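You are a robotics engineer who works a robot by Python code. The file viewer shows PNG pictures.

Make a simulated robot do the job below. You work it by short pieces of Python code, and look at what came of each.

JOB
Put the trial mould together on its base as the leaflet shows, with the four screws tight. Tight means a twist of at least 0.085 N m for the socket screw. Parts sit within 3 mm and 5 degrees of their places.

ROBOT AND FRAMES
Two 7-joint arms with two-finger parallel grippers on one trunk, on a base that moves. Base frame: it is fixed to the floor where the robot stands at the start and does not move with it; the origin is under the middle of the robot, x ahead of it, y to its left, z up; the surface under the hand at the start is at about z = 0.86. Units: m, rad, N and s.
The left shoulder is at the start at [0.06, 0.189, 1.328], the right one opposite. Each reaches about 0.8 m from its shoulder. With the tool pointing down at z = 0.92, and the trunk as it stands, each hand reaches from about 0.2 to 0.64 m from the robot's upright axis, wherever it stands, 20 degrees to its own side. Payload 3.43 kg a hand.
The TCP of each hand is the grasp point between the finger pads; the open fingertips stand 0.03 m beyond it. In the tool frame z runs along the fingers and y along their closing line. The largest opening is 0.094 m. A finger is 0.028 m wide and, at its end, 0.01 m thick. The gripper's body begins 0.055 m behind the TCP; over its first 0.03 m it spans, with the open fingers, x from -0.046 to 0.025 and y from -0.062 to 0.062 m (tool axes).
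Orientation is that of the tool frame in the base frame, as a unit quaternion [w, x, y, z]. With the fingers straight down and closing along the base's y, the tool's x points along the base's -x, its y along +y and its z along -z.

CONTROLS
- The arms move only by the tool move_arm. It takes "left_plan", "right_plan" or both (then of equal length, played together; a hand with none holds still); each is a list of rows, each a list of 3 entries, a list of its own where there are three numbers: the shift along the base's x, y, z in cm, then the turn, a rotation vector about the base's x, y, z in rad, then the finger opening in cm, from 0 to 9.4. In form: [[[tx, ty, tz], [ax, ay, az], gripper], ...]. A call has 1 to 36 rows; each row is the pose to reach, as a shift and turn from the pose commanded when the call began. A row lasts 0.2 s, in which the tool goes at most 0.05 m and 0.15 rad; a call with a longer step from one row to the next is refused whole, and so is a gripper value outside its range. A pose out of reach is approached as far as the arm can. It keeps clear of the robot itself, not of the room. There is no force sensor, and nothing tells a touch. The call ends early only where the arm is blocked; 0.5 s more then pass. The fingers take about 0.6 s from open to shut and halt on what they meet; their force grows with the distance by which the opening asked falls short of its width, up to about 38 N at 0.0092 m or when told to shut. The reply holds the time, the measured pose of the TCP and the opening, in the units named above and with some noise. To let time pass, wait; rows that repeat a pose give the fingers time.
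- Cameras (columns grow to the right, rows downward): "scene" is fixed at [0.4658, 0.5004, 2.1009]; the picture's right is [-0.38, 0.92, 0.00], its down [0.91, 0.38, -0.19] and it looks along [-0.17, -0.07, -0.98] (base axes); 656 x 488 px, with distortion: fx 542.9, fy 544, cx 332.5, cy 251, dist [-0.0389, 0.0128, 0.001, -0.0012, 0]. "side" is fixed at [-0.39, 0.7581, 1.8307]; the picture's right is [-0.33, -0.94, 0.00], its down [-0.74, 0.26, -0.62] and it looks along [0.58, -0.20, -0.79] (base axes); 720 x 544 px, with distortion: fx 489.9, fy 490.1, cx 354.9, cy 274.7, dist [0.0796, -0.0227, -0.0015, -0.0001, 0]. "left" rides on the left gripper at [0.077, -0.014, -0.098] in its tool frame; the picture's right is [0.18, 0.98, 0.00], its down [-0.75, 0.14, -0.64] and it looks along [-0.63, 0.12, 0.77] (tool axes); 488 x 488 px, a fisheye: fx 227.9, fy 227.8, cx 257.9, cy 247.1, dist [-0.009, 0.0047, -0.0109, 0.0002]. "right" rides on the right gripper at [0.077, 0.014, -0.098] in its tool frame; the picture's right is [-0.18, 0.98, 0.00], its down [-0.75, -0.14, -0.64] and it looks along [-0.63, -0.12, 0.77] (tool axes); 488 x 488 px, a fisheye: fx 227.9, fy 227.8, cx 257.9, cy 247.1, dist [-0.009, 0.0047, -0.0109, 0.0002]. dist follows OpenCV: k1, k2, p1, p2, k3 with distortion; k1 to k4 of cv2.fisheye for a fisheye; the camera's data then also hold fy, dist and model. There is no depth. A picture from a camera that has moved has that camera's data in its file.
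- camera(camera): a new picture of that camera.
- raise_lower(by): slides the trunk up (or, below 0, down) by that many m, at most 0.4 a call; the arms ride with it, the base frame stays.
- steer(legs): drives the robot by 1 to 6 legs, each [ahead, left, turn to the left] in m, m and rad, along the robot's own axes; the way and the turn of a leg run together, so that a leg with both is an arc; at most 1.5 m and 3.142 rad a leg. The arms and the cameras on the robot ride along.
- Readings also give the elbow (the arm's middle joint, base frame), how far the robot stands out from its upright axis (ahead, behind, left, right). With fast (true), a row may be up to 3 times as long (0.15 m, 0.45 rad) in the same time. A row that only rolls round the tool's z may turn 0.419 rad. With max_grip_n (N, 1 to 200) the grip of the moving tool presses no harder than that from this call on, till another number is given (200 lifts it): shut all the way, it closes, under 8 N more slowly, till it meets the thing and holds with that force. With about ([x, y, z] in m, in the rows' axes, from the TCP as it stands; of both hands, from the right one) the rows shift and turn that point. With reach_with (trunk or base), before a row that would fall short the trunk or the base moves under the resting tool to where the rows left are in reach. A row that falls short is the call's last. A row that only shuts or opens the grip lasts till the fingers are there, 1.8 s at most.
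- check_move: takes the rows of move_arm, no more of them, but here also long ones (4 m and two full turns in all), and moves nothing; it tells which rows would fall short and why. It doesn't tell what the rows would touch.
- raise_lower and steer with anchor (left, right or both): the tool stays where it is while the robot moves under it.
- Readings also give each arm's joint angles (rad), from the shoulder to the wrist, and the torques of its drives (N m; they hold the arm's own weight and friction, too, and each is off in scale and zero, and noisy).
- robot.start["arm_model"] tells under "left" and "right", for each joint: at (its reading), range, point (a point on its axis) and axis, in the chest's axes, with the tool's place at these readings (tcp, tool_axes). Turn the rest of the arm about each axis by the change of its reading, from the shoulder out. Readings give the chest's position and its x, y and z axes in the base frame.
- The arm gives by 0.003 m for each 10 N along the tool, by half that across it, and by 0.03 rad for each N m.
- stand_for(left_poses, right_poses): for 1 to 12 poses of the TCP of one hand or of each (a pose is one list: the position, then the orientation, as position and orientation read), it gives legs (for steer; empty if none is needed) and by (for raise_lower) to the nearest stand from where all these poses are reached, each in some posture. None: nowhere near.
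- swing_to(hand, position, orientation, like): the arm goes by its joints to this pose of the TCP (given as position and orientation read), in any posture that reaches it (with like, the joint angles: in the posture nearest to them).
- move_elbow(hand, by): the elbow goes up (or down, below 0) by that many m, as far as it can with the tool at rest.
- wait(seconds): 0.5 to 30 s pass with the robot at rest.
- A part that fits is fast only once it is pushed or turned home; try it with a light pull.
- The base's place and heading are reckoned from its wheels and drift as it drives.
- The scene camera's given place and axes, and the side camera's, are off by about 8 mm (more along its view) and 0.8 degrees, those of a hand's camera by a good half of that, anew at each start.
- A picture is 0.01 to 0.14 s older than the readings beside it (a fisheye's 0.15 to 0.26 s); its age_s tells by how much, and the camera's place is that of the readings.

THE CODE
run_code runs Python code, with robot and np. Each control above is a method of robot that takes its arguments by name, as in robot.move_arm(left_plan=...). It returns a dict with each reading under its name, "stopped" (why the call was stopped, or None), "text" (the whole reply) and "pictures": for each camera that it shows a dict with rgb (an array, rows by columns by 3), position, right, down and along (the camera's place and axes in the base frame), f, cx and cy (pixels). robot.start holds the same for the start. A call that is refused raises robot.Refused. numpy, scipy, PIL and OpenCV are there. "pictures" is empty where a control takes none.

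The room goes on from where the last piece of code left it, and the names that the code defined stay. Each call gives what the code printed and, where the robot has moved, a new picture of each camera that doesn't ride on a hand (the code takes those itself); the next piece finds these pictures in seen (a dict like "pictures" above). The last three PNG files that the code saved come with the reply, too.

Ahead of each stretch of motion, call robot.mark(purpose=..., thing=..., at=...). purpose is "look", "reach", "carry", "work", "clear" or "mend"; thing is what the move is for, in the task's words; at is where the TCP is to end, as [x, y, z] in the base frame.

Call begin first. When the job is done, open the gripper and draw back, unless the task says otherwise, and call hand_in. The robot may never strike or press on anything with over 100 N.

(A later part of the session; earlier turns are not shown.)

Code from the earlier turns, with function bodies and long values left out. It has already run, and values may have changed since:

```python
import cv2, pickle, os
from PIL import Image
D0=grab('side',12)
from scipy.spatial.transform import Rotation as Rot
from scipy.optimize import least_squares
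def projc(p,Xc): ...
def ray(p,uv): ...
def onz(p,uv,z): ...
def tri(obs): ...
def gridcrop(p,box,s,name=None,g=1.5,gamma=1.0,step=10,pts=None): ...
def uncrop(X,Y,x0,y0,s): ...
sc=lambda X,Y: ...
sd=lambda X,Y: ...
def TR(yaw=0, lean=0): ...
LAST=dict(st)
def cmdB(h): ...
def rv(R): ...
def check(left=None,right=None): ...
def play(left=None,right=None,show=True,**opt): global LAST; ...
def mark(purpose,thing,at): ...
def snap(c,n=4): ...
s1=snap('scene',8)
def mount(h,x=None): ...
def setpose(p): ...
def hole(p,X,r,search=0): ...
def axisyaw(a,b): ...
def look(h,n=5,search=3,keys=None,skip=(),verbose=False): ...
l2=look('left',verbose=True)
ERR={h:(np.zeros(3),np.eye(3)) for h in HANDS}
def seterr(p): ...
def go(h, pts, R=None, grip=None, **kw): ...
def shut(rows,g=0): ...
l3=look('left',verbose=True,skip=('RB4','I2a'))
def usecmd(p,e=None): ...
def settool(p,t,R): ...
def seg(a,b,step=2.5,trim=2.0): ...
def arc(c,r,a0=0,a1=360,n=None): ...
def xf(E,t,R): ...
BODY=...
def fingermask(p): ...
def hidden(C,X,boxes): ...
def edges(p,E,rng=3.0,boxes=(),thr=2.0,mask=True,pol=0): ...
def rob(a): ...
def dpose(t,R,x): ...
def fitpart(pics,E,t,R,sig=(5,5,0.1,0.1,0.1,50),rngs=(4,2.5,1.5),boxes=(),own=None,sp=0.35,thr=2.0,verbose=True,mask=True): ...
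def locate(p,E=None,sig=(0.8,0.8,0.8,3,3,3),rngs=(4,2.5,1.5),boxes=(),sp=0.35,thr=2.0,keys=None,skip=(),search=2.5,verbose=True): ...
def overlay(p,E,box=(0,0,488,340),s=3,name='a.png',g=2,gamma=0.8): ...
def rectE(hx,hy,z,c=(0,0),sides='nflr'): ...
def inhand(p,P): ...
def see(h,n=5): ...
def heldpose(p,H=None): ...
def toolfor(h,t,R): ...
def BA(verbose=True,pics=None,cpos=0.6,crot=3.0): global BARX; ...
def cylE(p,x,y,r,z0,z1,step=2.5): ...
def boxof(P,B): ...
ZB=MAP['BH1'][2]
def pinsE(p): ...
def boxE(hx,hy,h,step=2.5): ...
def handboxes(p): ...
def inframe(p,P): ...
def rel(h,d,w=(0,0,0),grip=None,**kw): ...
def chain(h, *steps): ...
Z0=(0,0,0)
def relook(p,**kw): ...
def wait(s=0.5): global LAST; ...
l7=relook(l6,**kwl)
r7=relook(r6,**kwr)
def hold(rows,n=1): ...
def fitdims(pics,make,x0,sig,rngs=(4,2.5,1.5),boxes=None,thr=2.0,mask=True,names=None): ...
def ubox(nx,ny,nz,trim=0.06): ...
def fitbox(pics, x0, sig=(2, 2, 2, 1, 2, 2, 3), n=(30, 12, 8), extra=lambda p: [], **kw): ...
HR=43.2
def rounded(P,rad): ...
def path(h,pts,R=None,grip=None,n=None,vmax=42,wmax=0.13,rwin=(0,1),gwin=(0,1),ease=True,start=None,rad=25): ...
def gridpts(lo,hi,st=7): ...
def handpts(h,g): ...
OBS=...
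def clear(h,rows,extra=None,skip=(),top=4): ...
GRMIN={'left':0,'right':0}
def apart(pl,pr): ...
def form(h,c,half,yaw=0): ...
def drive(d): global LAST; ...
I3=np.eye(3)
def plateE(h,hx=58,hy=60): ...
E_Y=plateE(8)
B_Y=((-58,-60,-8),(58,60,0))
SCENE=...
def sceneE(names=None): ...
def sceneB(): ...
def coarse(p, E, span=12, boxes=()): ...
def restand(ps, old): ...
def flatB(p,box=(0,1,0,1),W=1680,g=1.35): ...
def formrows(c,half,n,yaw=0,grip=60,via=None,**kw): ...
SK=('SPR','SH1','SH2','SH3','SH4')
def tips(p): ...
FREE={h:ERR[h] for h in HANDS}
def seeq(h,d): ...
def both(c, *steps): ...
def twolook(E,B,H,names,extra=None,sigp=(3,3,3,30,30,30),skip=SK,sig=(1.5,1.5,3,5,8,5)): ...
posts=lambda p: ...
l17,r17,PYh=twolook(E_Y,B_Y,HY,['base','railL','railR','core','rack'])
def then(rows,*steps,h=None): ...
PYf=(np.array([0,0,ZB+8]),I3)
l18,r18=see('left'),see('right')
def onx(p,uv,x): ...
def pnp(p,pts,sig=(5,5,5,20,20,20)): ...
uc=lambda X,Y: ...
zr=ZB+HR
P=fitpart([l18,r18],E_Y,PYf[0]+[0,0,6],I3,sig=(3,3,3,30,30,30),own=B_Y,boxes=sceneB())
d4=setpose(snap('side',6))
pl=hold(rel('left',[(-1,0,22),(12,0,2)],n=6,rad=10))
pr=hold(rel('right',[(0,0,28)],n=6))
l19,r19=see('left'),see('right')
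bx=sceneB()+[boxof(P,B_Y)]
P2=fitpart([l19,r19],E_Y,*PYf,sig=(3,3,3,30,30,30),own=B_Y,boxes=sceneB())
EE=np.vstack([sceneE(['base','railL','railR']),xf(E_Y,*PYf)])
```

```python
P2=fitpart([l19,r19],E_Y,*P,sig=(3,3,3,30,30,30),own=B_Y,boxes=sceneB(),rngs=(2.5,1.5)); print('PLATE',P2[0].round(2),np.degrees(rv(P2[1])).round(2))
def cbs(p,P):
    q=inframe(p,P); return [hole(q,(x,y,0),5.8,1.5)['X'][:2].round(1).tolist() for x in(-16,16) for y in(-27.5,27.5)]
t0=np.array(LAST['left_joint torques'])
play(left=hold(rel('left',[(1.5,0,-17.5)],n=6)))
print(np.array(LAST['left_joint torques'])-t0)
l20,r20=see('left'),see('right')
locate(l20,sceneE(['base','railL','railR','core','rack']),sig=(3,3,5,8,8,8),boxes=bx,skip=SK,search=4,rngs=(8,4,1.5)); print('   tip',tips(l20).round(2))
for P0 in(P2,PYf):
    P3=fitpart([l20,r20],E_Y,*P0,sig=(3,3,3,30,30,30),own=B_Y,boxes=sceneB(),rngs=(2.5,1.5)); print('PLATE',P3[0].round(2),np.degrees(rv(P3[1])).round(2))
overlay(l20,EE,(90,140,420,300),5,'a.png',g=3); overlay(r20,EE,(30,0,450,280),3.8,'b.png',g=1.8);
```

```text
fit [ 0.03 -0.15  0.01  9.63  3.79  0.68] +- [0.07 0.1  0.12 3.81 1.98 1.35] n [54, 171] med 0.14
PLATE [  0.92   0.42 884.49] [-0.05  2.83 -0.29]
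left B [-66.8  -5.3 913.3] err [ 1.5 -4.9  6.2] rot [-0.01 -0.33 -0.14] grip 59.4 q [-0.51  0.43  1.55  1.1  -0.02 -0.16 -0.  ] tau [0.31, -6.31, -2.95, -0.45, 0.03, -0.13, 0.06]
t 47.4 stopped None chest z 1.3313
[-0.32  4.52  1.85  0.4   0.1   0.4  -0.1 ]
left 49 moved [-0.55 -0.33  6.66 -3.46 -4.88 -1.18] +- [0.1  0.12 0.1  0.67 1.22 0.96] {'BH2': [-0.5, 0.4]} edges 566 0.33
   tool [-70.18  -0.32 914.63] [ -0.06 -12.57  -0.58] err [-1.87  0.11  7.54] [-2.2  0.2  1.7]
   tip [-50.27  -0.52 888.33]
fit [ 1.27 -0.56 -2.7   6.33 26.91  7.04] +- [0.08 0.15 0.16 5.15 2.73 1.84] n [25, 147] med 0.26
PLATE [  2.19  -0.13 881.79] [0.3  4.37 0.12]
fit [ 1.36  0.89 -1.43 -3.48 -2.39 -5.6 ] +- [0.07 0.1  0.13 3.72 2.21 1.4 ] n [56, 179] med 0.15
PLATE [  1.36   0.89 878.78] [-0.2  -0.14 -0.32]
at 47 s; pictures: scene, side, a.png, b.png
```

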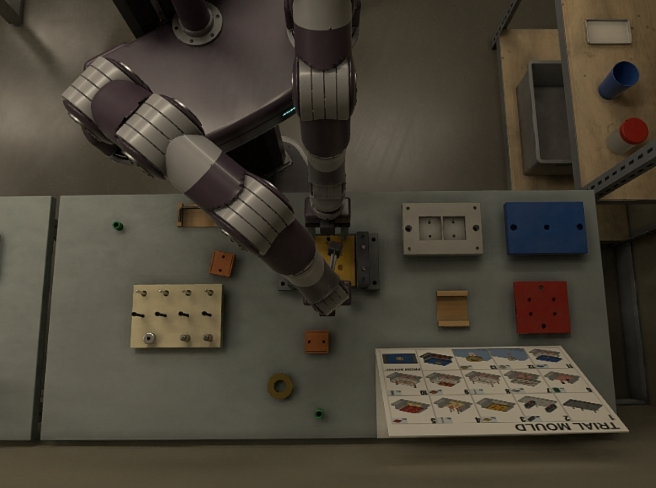

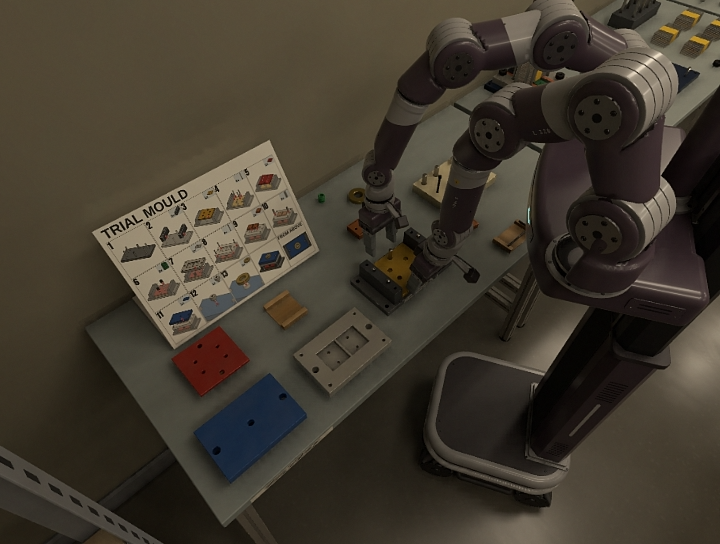

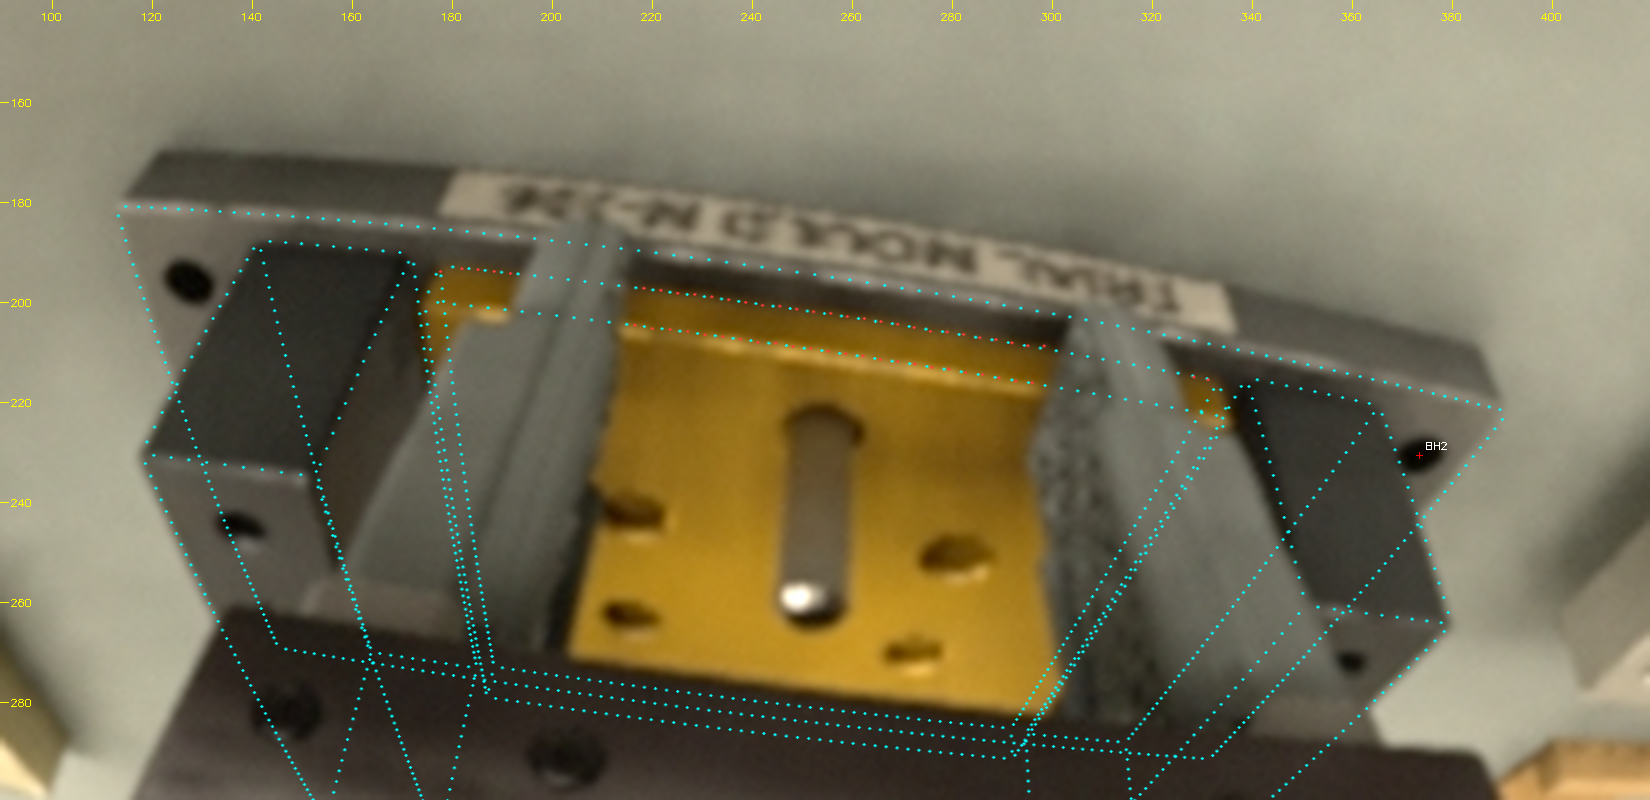

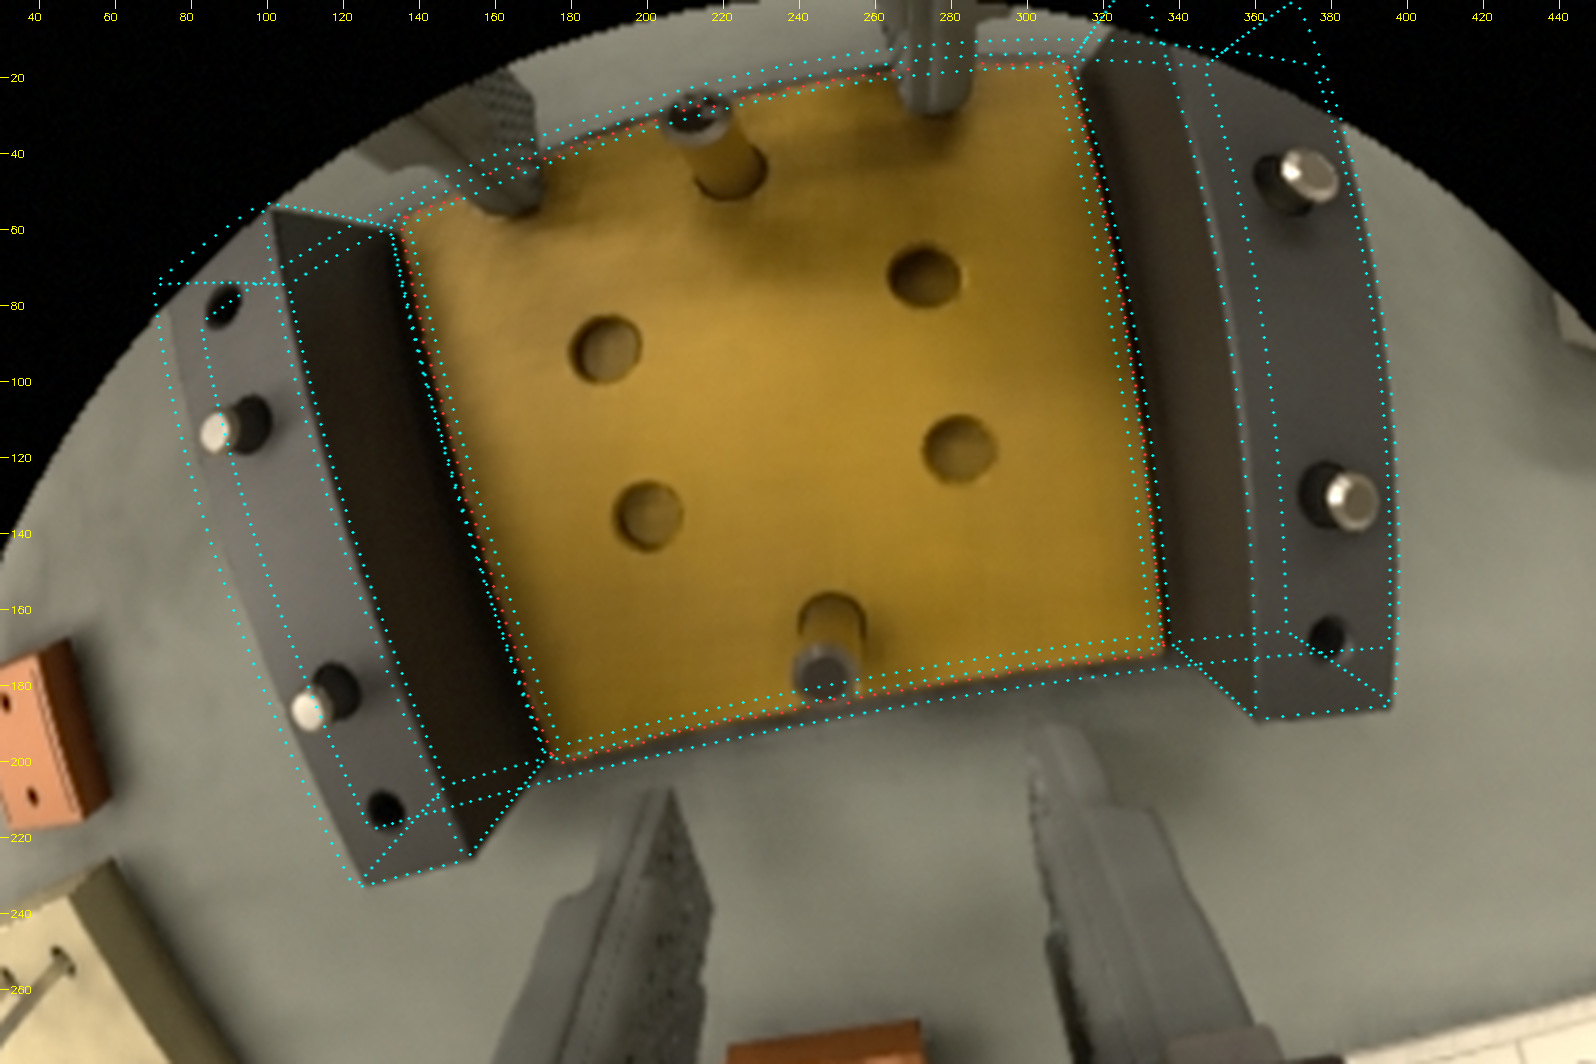

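```python
SCENE['yellow']=(PYf,rectE(58,60,0),B_Y); OBS['yellow']=((-58,-60,ZB),(58,60,ZB+8))
locate(r20,sceneE(['base','railL','railR','core','rack']),sig=(3,3,3,8,8,8),boxes=sceneB(),skip=SK,search=4,rngs=(6,3,1.5))
P3=fitpart([l20,r20],E_Y,*PYf,sig=(3,3,3,30,30,30),own=B_Y,boxes=sceneB()[:-1],rngs=(2.5,1.5)); print('PLATE',P3[0].round(2),np.degrees(rv(P3[1])).round(2))
def fingerE(p,zt=30):
    w=p['grip']/2; L=[]
    for sg in(-1,1):
        for y in(w,w+8): L+=[seg((-14,sg*y,zt),(14,sg*y,zt),2,0)]+[seg((x,sg*y,5),(x,sg*y,zt),2,0) for x in(-14,14)]
    return xf(np.vstack(L),*p['tool'])
for p in(l7,r7,r20): p['edgepts']=[]
Image.fromarray(np.hstack([overlay(l7,fingerE(r7),(20,155,115,260),8,None,g=3),overlay(r7,fingerE(l7),(395,165,488,270),8,None,g=2)])).save('a.png')
overlay(r20,fingerE(l20),(125,0,310,75),9,'b.png',g=2.2);
```

```text
right 50 moved [-1.05 -0.55  1.63 -0.25  1.84  1.3 ] +- [0.11 0.07 0.13 0.79 1.39 0.46] {'I1b': [0.1, -0.2]} edges 585 0.3
   tool [ 78.15  -1.17 929.54] [ 0.38  5.7  -0.7 ] err [-0.67  0.23  1.28] [-0.1  6.  -3.2]
fit [ 0.04  0.19  0.32 -2.46 -7.09 -4.15] +- [0.07 0.1  0.13 3.73 2.27 1.4 ] n [57, 178] med 0.16
PLATE [  0.04   0.19 880.53] [-0.14 -0.41 -0.24]
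at 47 s; pictures: a.png, b.png
```

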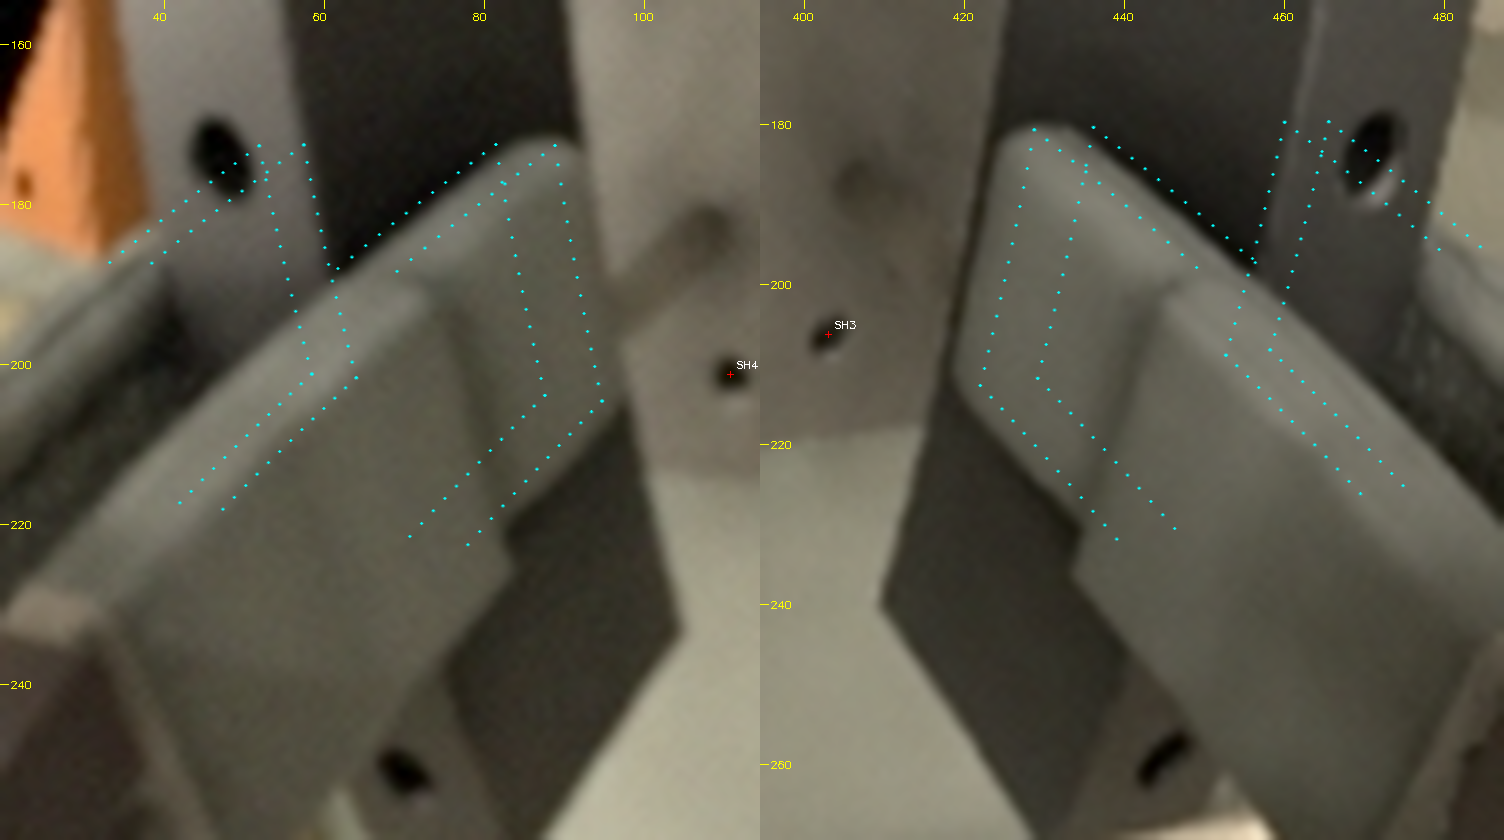

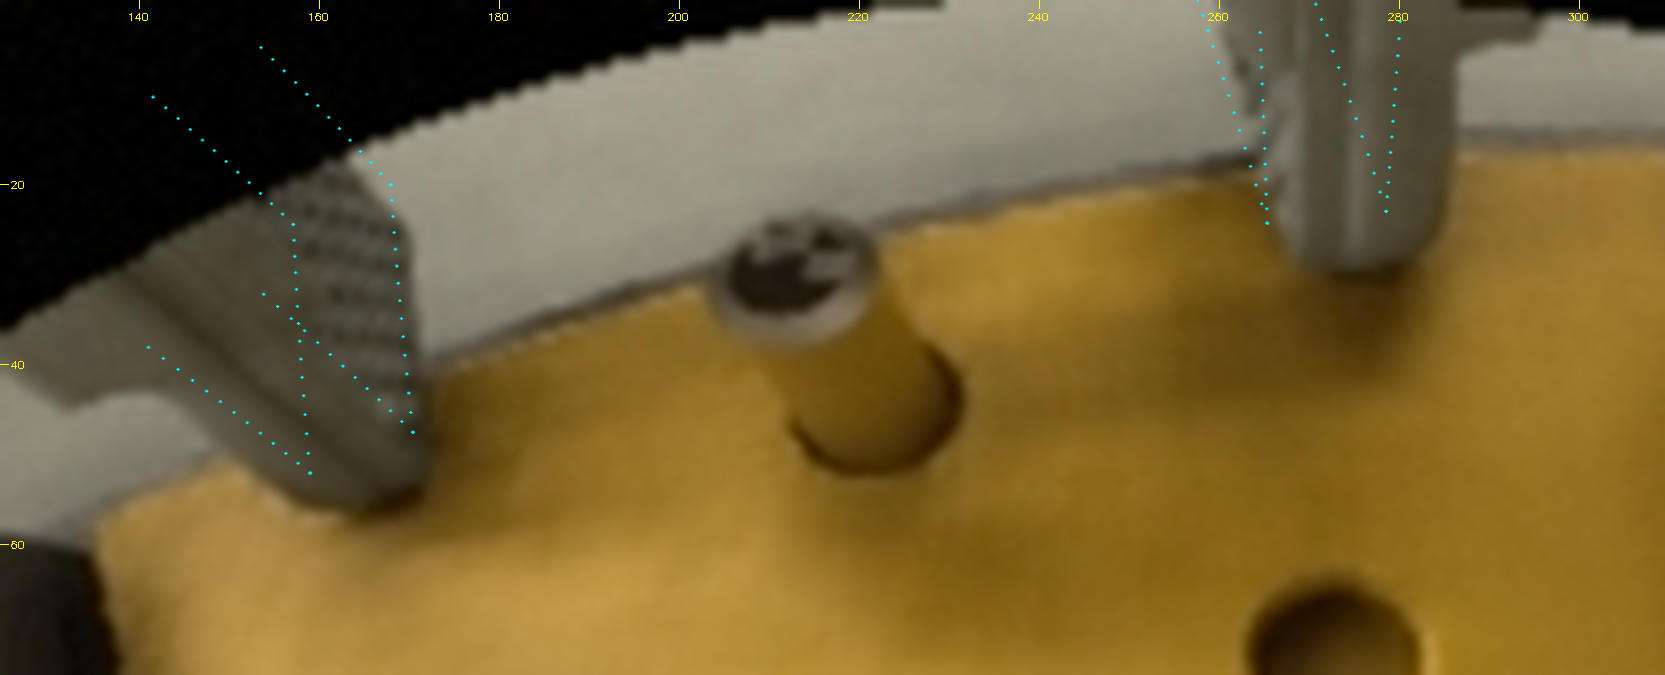

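```python
TIPZ=34.5
FT=gridpts((-14,0,5),(14,10.5,TIPZ),3)
def fingermask(p):
    m=np.zeros((488,488),np.uint8); tm,Rm=mount(p['cam']); w=p['grip']/2
    cv2.fillPoly(m,[BODY[p['cam']].astype(np.int32)],1)
    for sg in(-1,1):
        for (y0,y1,z0,z1) in((w,w+11,5,31.5),(w-2.2,w+17,-60,8)):
            P=np.array([(x,sg*y,z) for x in(-15.5,0,14.5) for y in(y0,y1) for z in np.linspace(z0,z1,4)])
            cv2.fillConvexPoly(m,cv2.convexHull(projc(p,(P-tm)@Rm).astype(np.int32)),1)
    yy,xx=np.mgrid[:488,:488]; m[np.hypot(xx-257.9,yy-247.1)>241]=1
    return cv2.dilate(m,np.ones((5,5),np.uint8))
seterr(l19); ERR['right']=(np.array([0.2,0.6,0.2]),Rot.from_rotvec([0,0.003,-0.002]).as_matrix())
EJ=[np.array([69.8,y]) for y in(-265,-315,-365,-415)]
for i,(p,uv) in enumerate([(l2,(101.5,141.5)),(l2,(53,146))]): pass
print(tri([(l2,(101.8,141.7)),(l3,(54.5,168)),(D0,sd(682,376)),(s1,sc(521,472))]))
print(tri([(l2,(134.2,125.3)),(l3,(102.5,139)),(D0,sd(667,446)),(s1,sc(541,484))]))
pl=go('left',[[-72,0,975],[-45,170,1005]],TR(0,12),60,n=11)
pr=go('right',[[80,-1,980],[EJ[0][0],EJ[0][1],978]],TR(0),22,n=13,rwin=(0.15,0.9),gwin=(0.3,0.9))
clear('left',pl); clear('right',pr); apart(pl,pr); check(pl,pr)
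```

```text
(array([  69.2823, -264.2583,  929.4689]), [array([-0.2, -0.7]), array([-0.4,  0.8]), array([0.2, 0.1]), array([0.2, 0.3])])
(array([  69.6741, -264.7911,  882.4196]), [array([-0.4,  0.2]), array([-0.4,  0.5]), array([0.2, 0.2]), array([0.3, 0.1])])
left 11 rows; nearest: [('yellow', (-3.4, 0)), ('base', (2.4, 0)), ('table', (14.0, 0)), ('railR', (18.9, 1))]
right 13 rows; nearest: [('ej0', (11.6, 11)), ('yellow', (16.0, 0)), ('railR', (21.1, 0)), ('railL', (22.5, 0))]
hands apart 27.4 3
every row is in reach
at 47 s; pictures: scene, side
```

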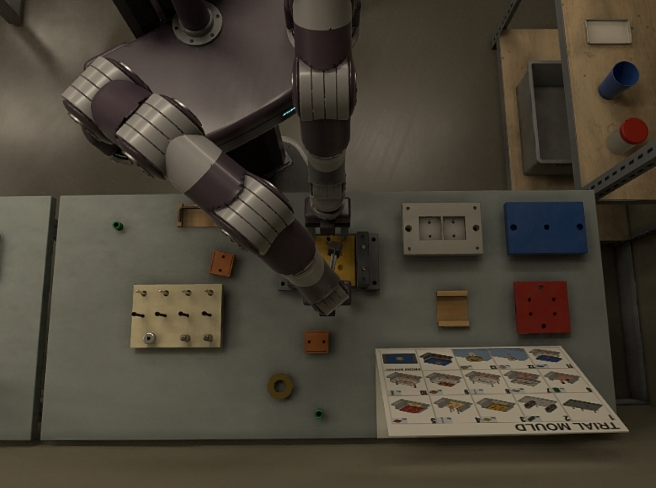

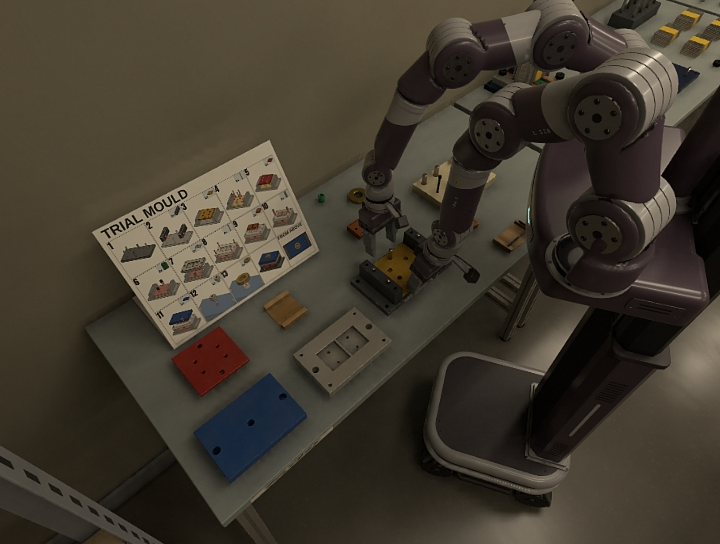

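```python
pr=go('right',[[80,-1,985],[EJ[0][0],EJ[0][1],985],[EJ[0][0],EJ[0][1],943.5]],TR(0),22,n=15,rwin=(0.15,0.8),gwin=(0.3,0.75))
clear('right',pr); apart(pl,pr)
mark('reach','ejector pin 1',[EJ[0][0],EJ[0][1],943.5])
play(pl,hold(pr))
r21=see('right'); l21=see('left')
locate(l21,sceneE(['base','railL','railR','core','yellow']),sig=(3,3,3,8,8,8),boxes=sceneB(),skip=SK,search=4,rngs=(6,3,1.5))
locate(r21,sceneE(['base','railR','rack']),sig=(3,3,3,8,8,8),boxes=sceneB(),skip=SK,search=4,rngs=(6,3,1.5))
overlay(r21,sceneE(['base','railR','rack']),(0,20,488,320),3.3,'a.png',g=1.5); overlay(l21,sceneE(['base','railL','railR','core','yellow']),(0,20,488,320),3.3,'b.png',g=2.2)
gridcrop(r21,(205,150,305,260),12,'c.png',g=1.5);
```

```text
right 15 rows; nearest: [('ej0', (5.9, 12)), ('yellow', (15.9, 0)), ('railR', (21.0, 0)), ('ej1', (22.0, 14))]
hands apart 28.6 3
left B [ -40.6  163.9 1004.2] err [ 3.1 -5.7  0.1] rot [ 0.42  0.15 -0.17] grip 59.9 q [ 0.03  0.69  0.55  1.79 -0.94 -0.13  0.39] tau [0.62, -14.49, -5.99, -0.91, -0.13, -0.35, 0.2]
right B [  71.6 -270.8  945.4] err [ 2.  -5.2  2.1] rot [-0.    0.17 -0.05] grip 22.0 q [0.27 0.41 1.3  1.43 0.18 0.   0.07] tau [-0.89, -7.88, -6.68, -0.58, -0.16, -0.2, -0.01]
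t 50.9 stopped None chest z 1.3319
left 52 moved [ 1.8  -0.55 -0.44  6.97  3.02 -3.64] +- [0.18 0.11 0.08 0.58 1.45 0.36] {'BH2': [0.1, -0.4], 'Bl1': [0.0, 0.2], 'C1': [0.1, -0.0], 'C2': [-0.1, -0.3], 'C3': [0.2, 0.3], 'C4': [-0.1, 0.1], 'I2b': [0.1, 0.6]} edges 950 0.34
   tool [ -43.2   169.45 1004.56] [  0.38 -11.83  -0.25] err [ 0.49 -0.1   0.44] [ 8.3  8.1 -0.7]
right 51 moved [-0.78  0.    1.95 -0.65  0.47 -0.16] +- [0.11 0.13 0.1  0.69 1.51 0.49] {'BH4': [-0.3, -0.5], 'I1a': [0.1, -0.1], 'I1b': [-0.1, -0.3], 'I2a': [-0.1, 0.1], 'I2b': [0.0, 0.2]} edges 260 0.22
   tool [  69.02 -265.    945.45] [-0.04  0.03 -0.01] err [-0.58  0.6   2.15] [-0.6  3.5 -2.2]
at 51 s; pictures: scene, side, a.png, b.png, c.png
```

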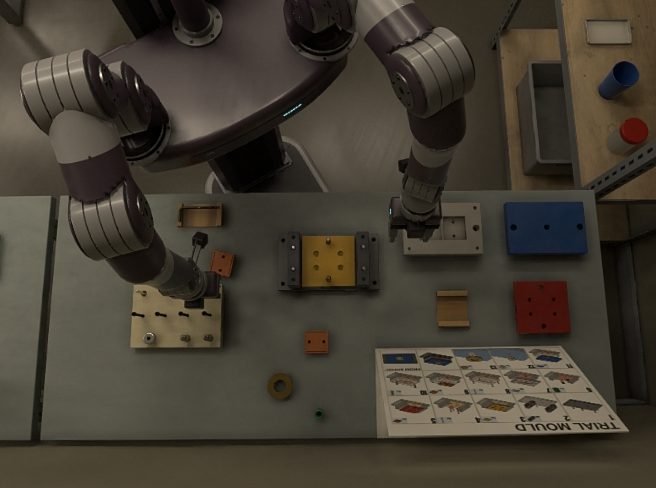

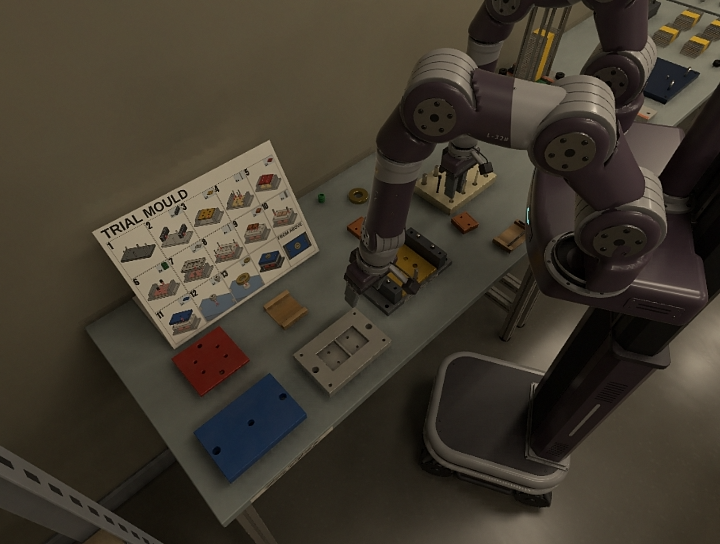

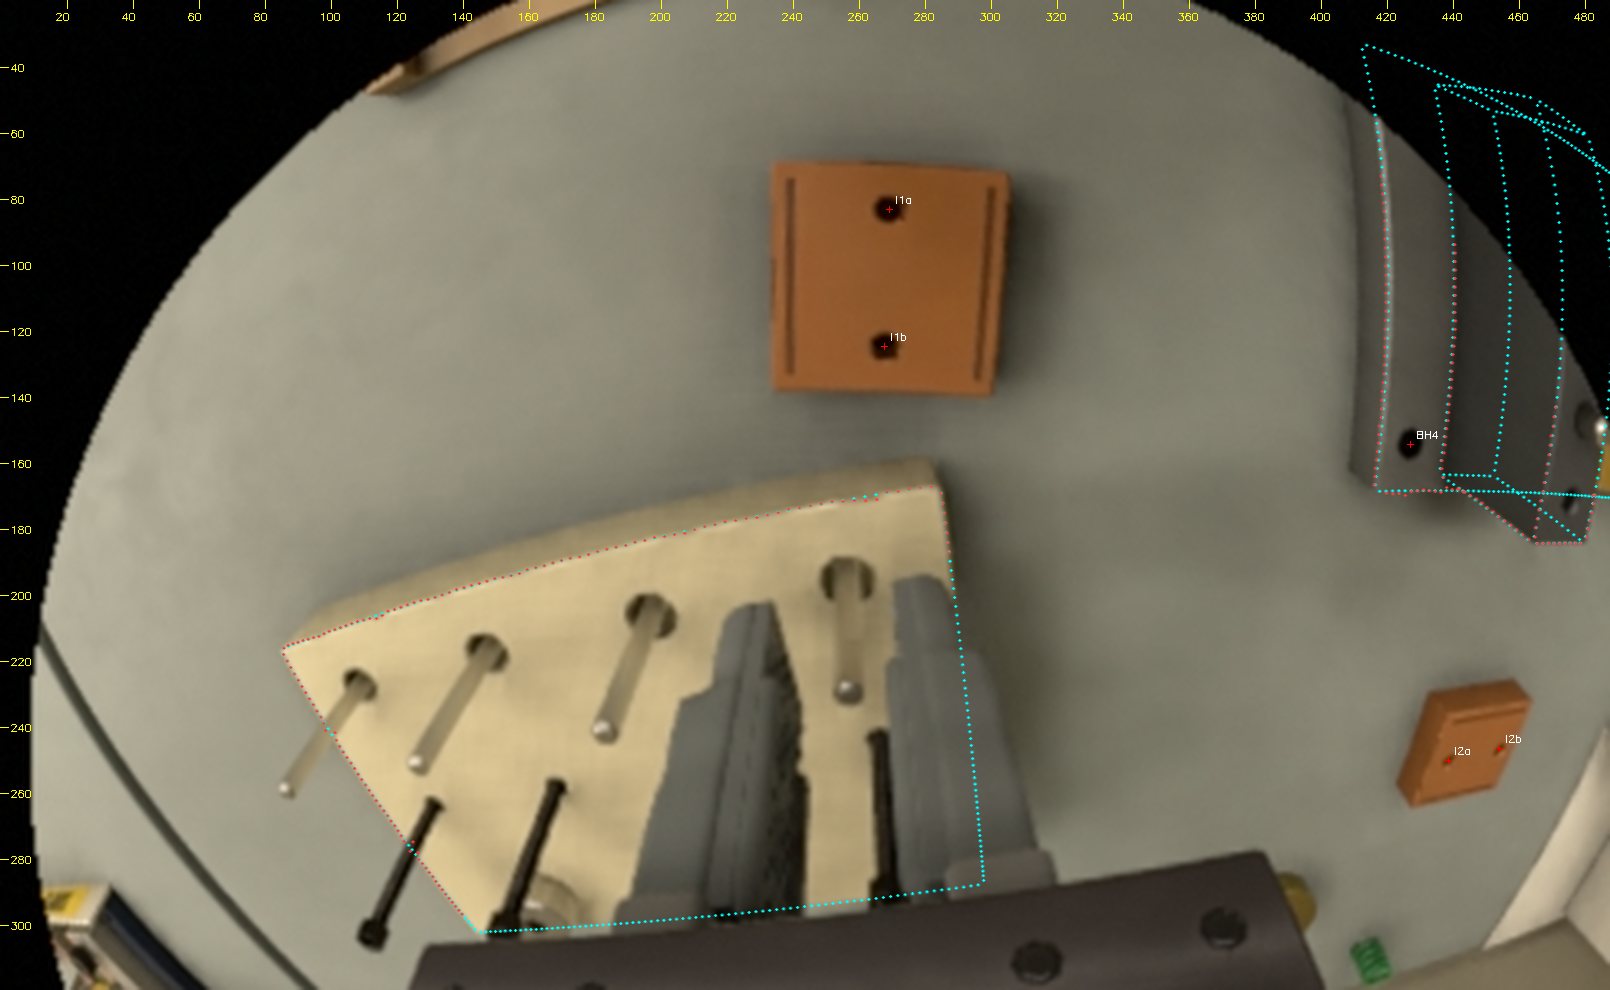

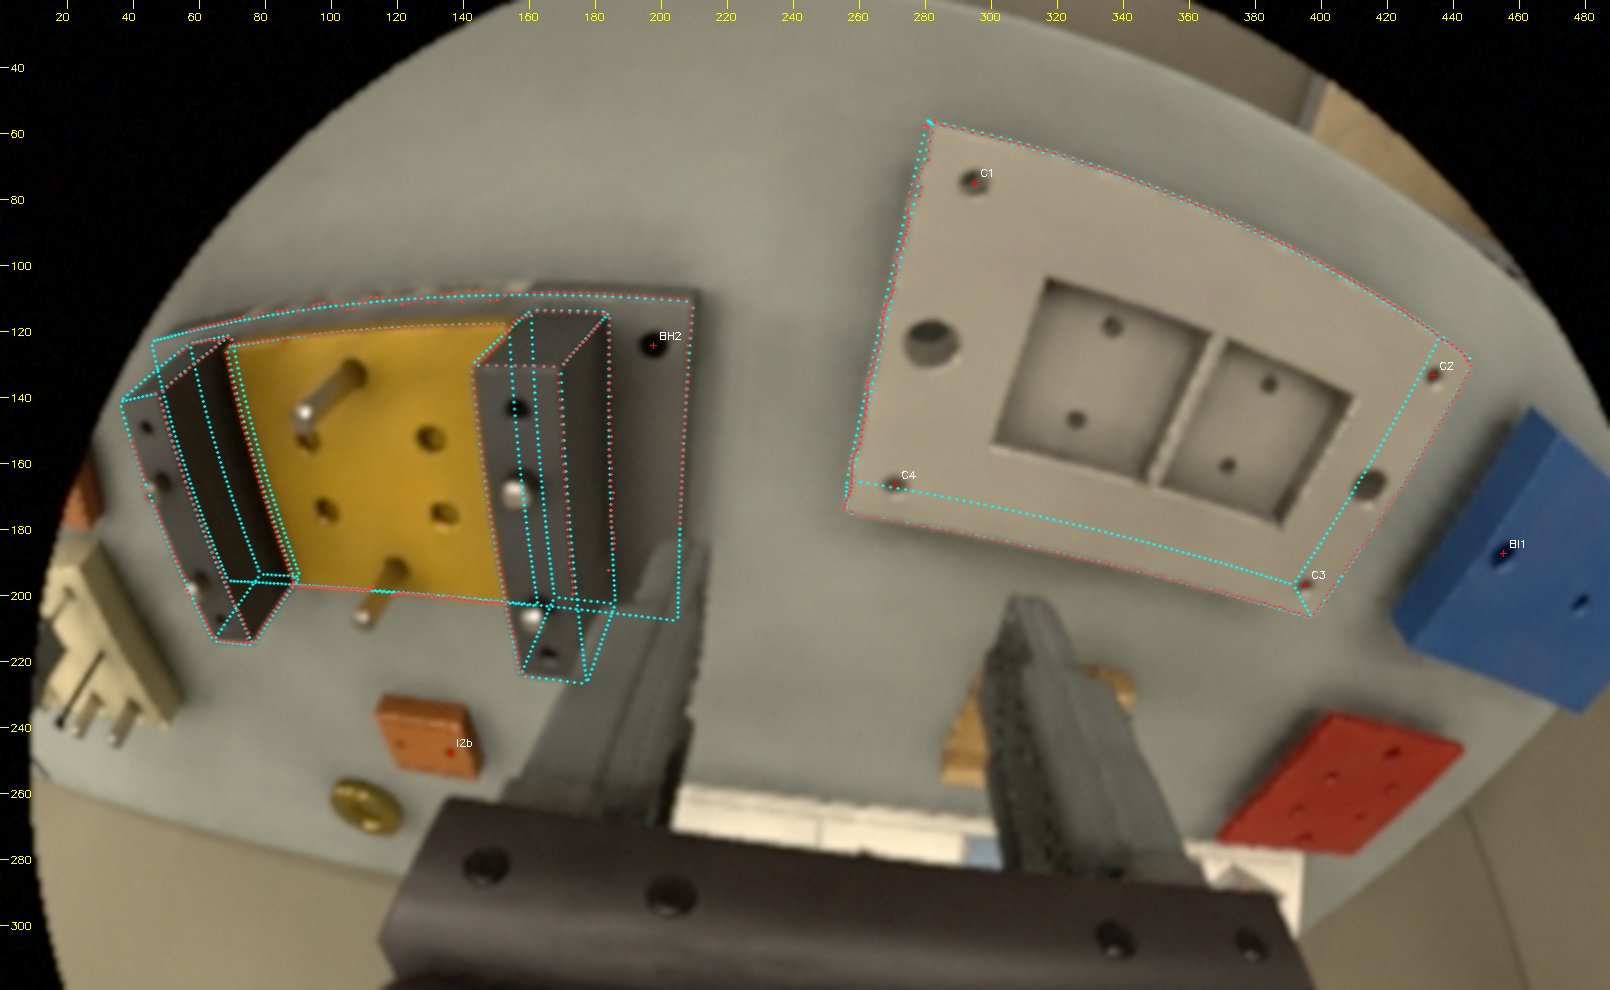

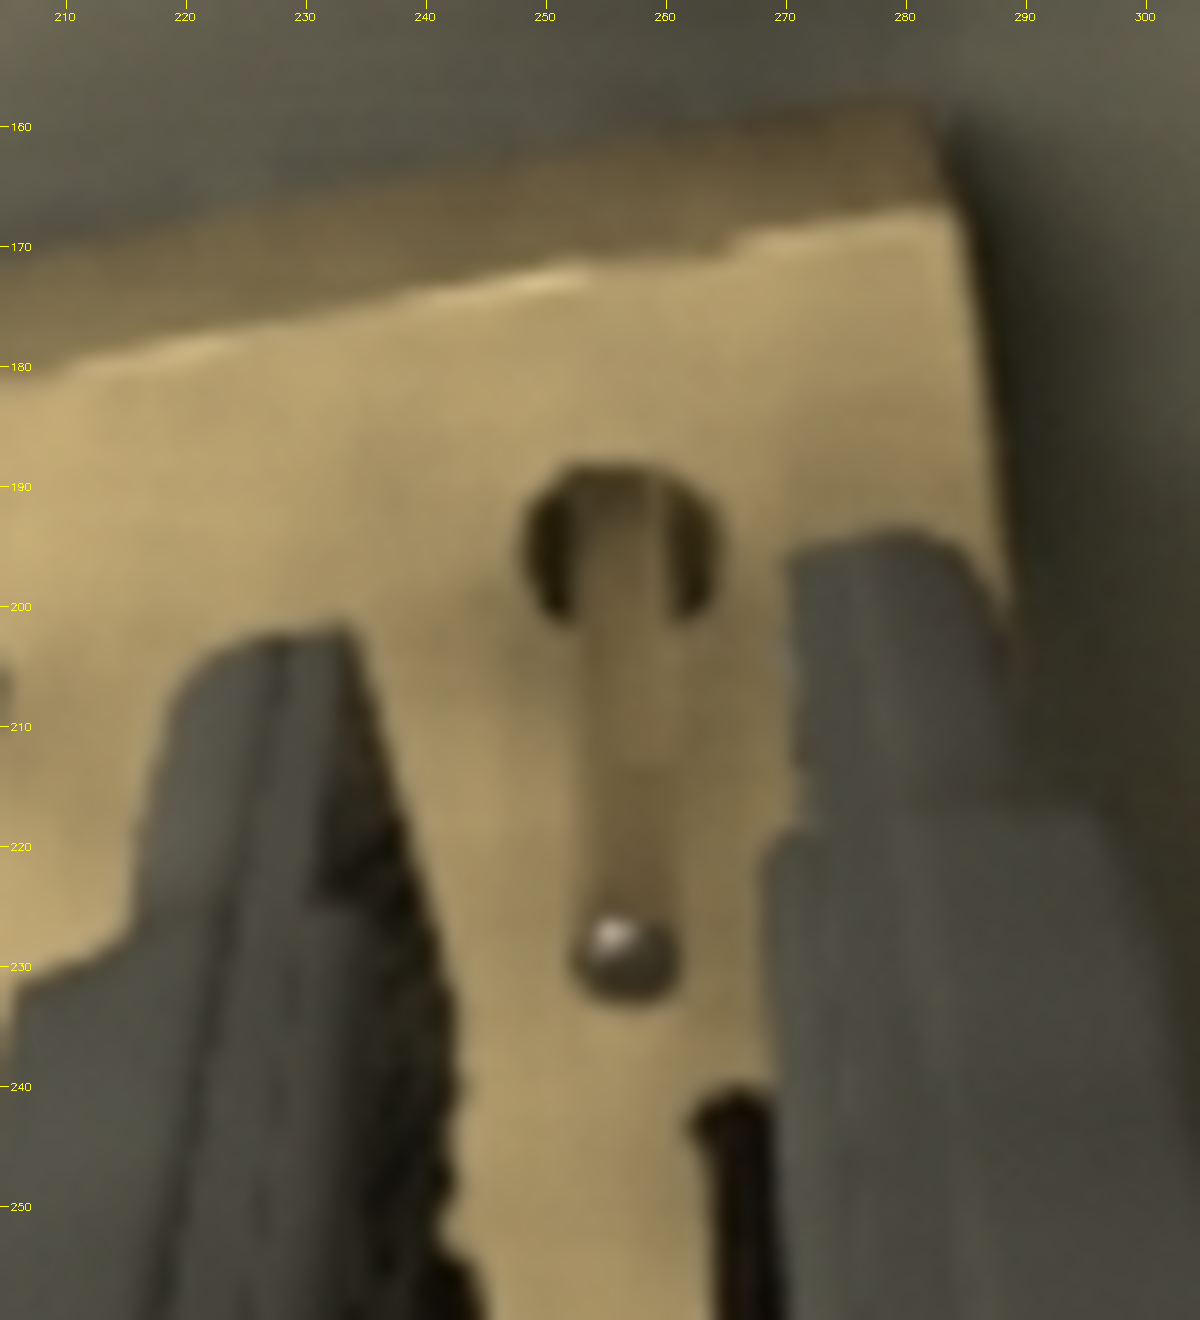

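```python
print(onx(r21,[(256.7,229.4)],69.7),onz(r21,[(256.2,195.3),(196.8,206),(147.3,217.3),(108.7,227)],881.8))
t,R=cmdB('right')
play(right=[(t+[0.6,0.1,-1],R,14),(t+[0.6,0.1,-1],R,0)],max_grip_n=20)
r22=see('right')
Image.fromarray(np.hstack([gridcrop(p,(215,175,295,260),10,None,g=1.8) for p in(r21,r22)])).save('c.png')
```

```text
[[  69.7    -264.5949  928.8799]] [[  70.3438 -264.9432  881.8   ]
 [  70.0378 -314.8531  881.8   ]
 [  70.1492 -364.7553  881.8   ]
 [  69.726  -414.8469  881.8   ]]
right B [  72.9 -270.8  944.8] err [ 2.7 -5.3  2.5] rot [ 0.05  0.4  -0.29] grip 4.8 q [0.27 0.42 1.28 1.44 0.18 0.   0.08] tau [-0.68, -8.24, -5.83, -1.07, -0.17, -0.05, -0.05]
t 51.9 stopped None chest z 1.332
at 52 s; pictures: scene, side, c.png
```

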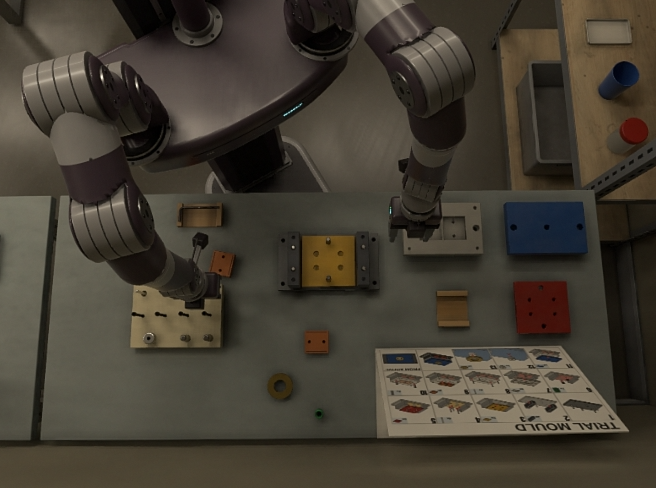

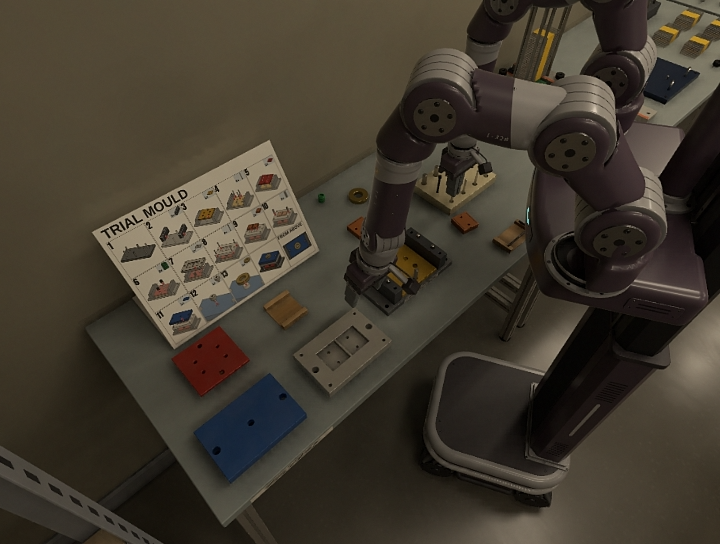

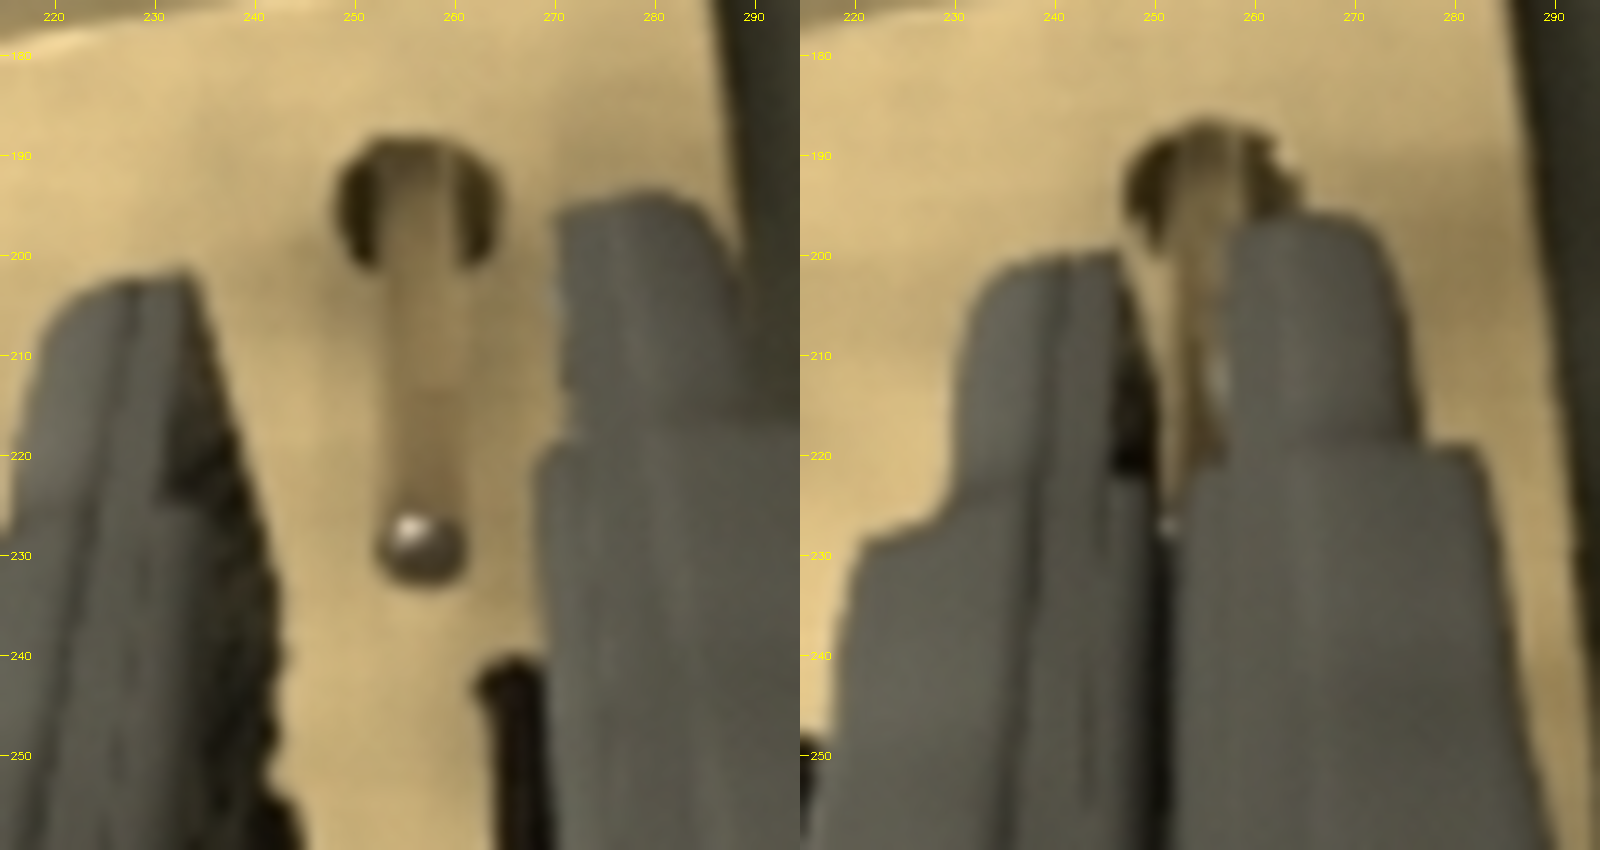

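```python
GRMIN['right']=5
CB=[np.array(v) for v in((16,27.5),(-16,27.5),(16,-27.5),(-16,-27.5))]
def pinpts(z0,z1,r=5.5): return gridpts((-r,-r,z0),(r,r,z1),5)
c=cmdB('right')[0]+ERR['right'][0]
pr=go('right',[[c[0],c[1],1025],[CB[0][0],CB[0][1],1022],[CB[0][0],CB[0][1],976]],TR(0),n=17,rad=20)
del OBS['ej0']; clear('right',pr,pinpts(15,86),skip=('rack','table')); apart([cmdB('left')+(60,)],pr)
mark('carry','ejector pin 1',[CB[0][0],CB[0][1],955])
play(right=hold(pr))
r23=see('right'); l23=see('left')
MOULD=['base','railL','railR','yellow']
locate(l23,sceneE(MOULD+['core']),sig=(2,2,2,5,5,5),boxes=sceneB(),skip=SK,search=3)
locate(r23,sceneE(MOULD+['core','rack']),sig=(3,3,3,8,8,8),boxes=sceneB(),skip=SK,search=4,rngs=(6,3,1.5))
CBE=np.vstack([arc((x,y,ZB+8),6) for x,y in CB])
overlay(r23,CBE,(170,120,330,260),9,'a.png',g=1.6); overlay(l23,CBE,(60,110,190,250),9,'b.png',g=2.4);
```

```text
right 17 rows; nearest: [('yellow', (9.8, 16)), ('dowR24', (14.1, 10)), ('base', (17.8, 16)), ('postL', (20.8, 13))]
hands apart 44.8 15
right B [ 19.2  20.2 974.6] err [ 2.6 -6.7  0.7] rot [-0.13  0.33 -0.3 ] grip 4.8 q [-0.55  1.04  0.19  1.64  0.    0.27  1.07] tau [-0.44, -13.74, -8.21, -2.33, -0.16, -0.21, -0.02]
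t 56.6 stopped None chest z 1.331
left 55 moved [-0.01  1.1  -0.5  -1.16 -0.2  -0.03] +- [0.17 0.1  0.08 0.52 1.4  0.34] {'BH2': [0.2, -0.3], 'Bl1': [0.1, 0.2], 'Bl2': [0.0, 0.1], 'C1': [0.2, -0.1], 'C2': [-0.1, -0.2], 'C3': [0.1, 0.2], 'C4': [0.1, 0.1], 'I2b': [0.0, 0.7]} edges 947 0.34
   tool [ -43.21  170.55 1004.06] [  0.31 -11.84  -0.24] err [ 0.47  0.99 -0.06] [ 7.1  7.9 -0.7]
right 54 moved [ 0.62 -0.12 -0.18 -0.43 -1.5   2.47] +- [0.13 0.07 0.08 0.55 1.22 0.36] {'BH2': [-1.8, 0.0], 'BH3': [-1.6, 0.2], 'C4': [-0.2, 0.2], 'I1a': [-0.2, -0.0], 'I1b': [-0.3, -0.2]} edges 1027 0.23
   tool [ 16.62  27.38 975.82] [-0.02 -0.09  0.14] err [0.03 0.48 1.96] [-1.1  2.   0.3]
at 57 s; pictures: scene, side, a.png, b.png
```

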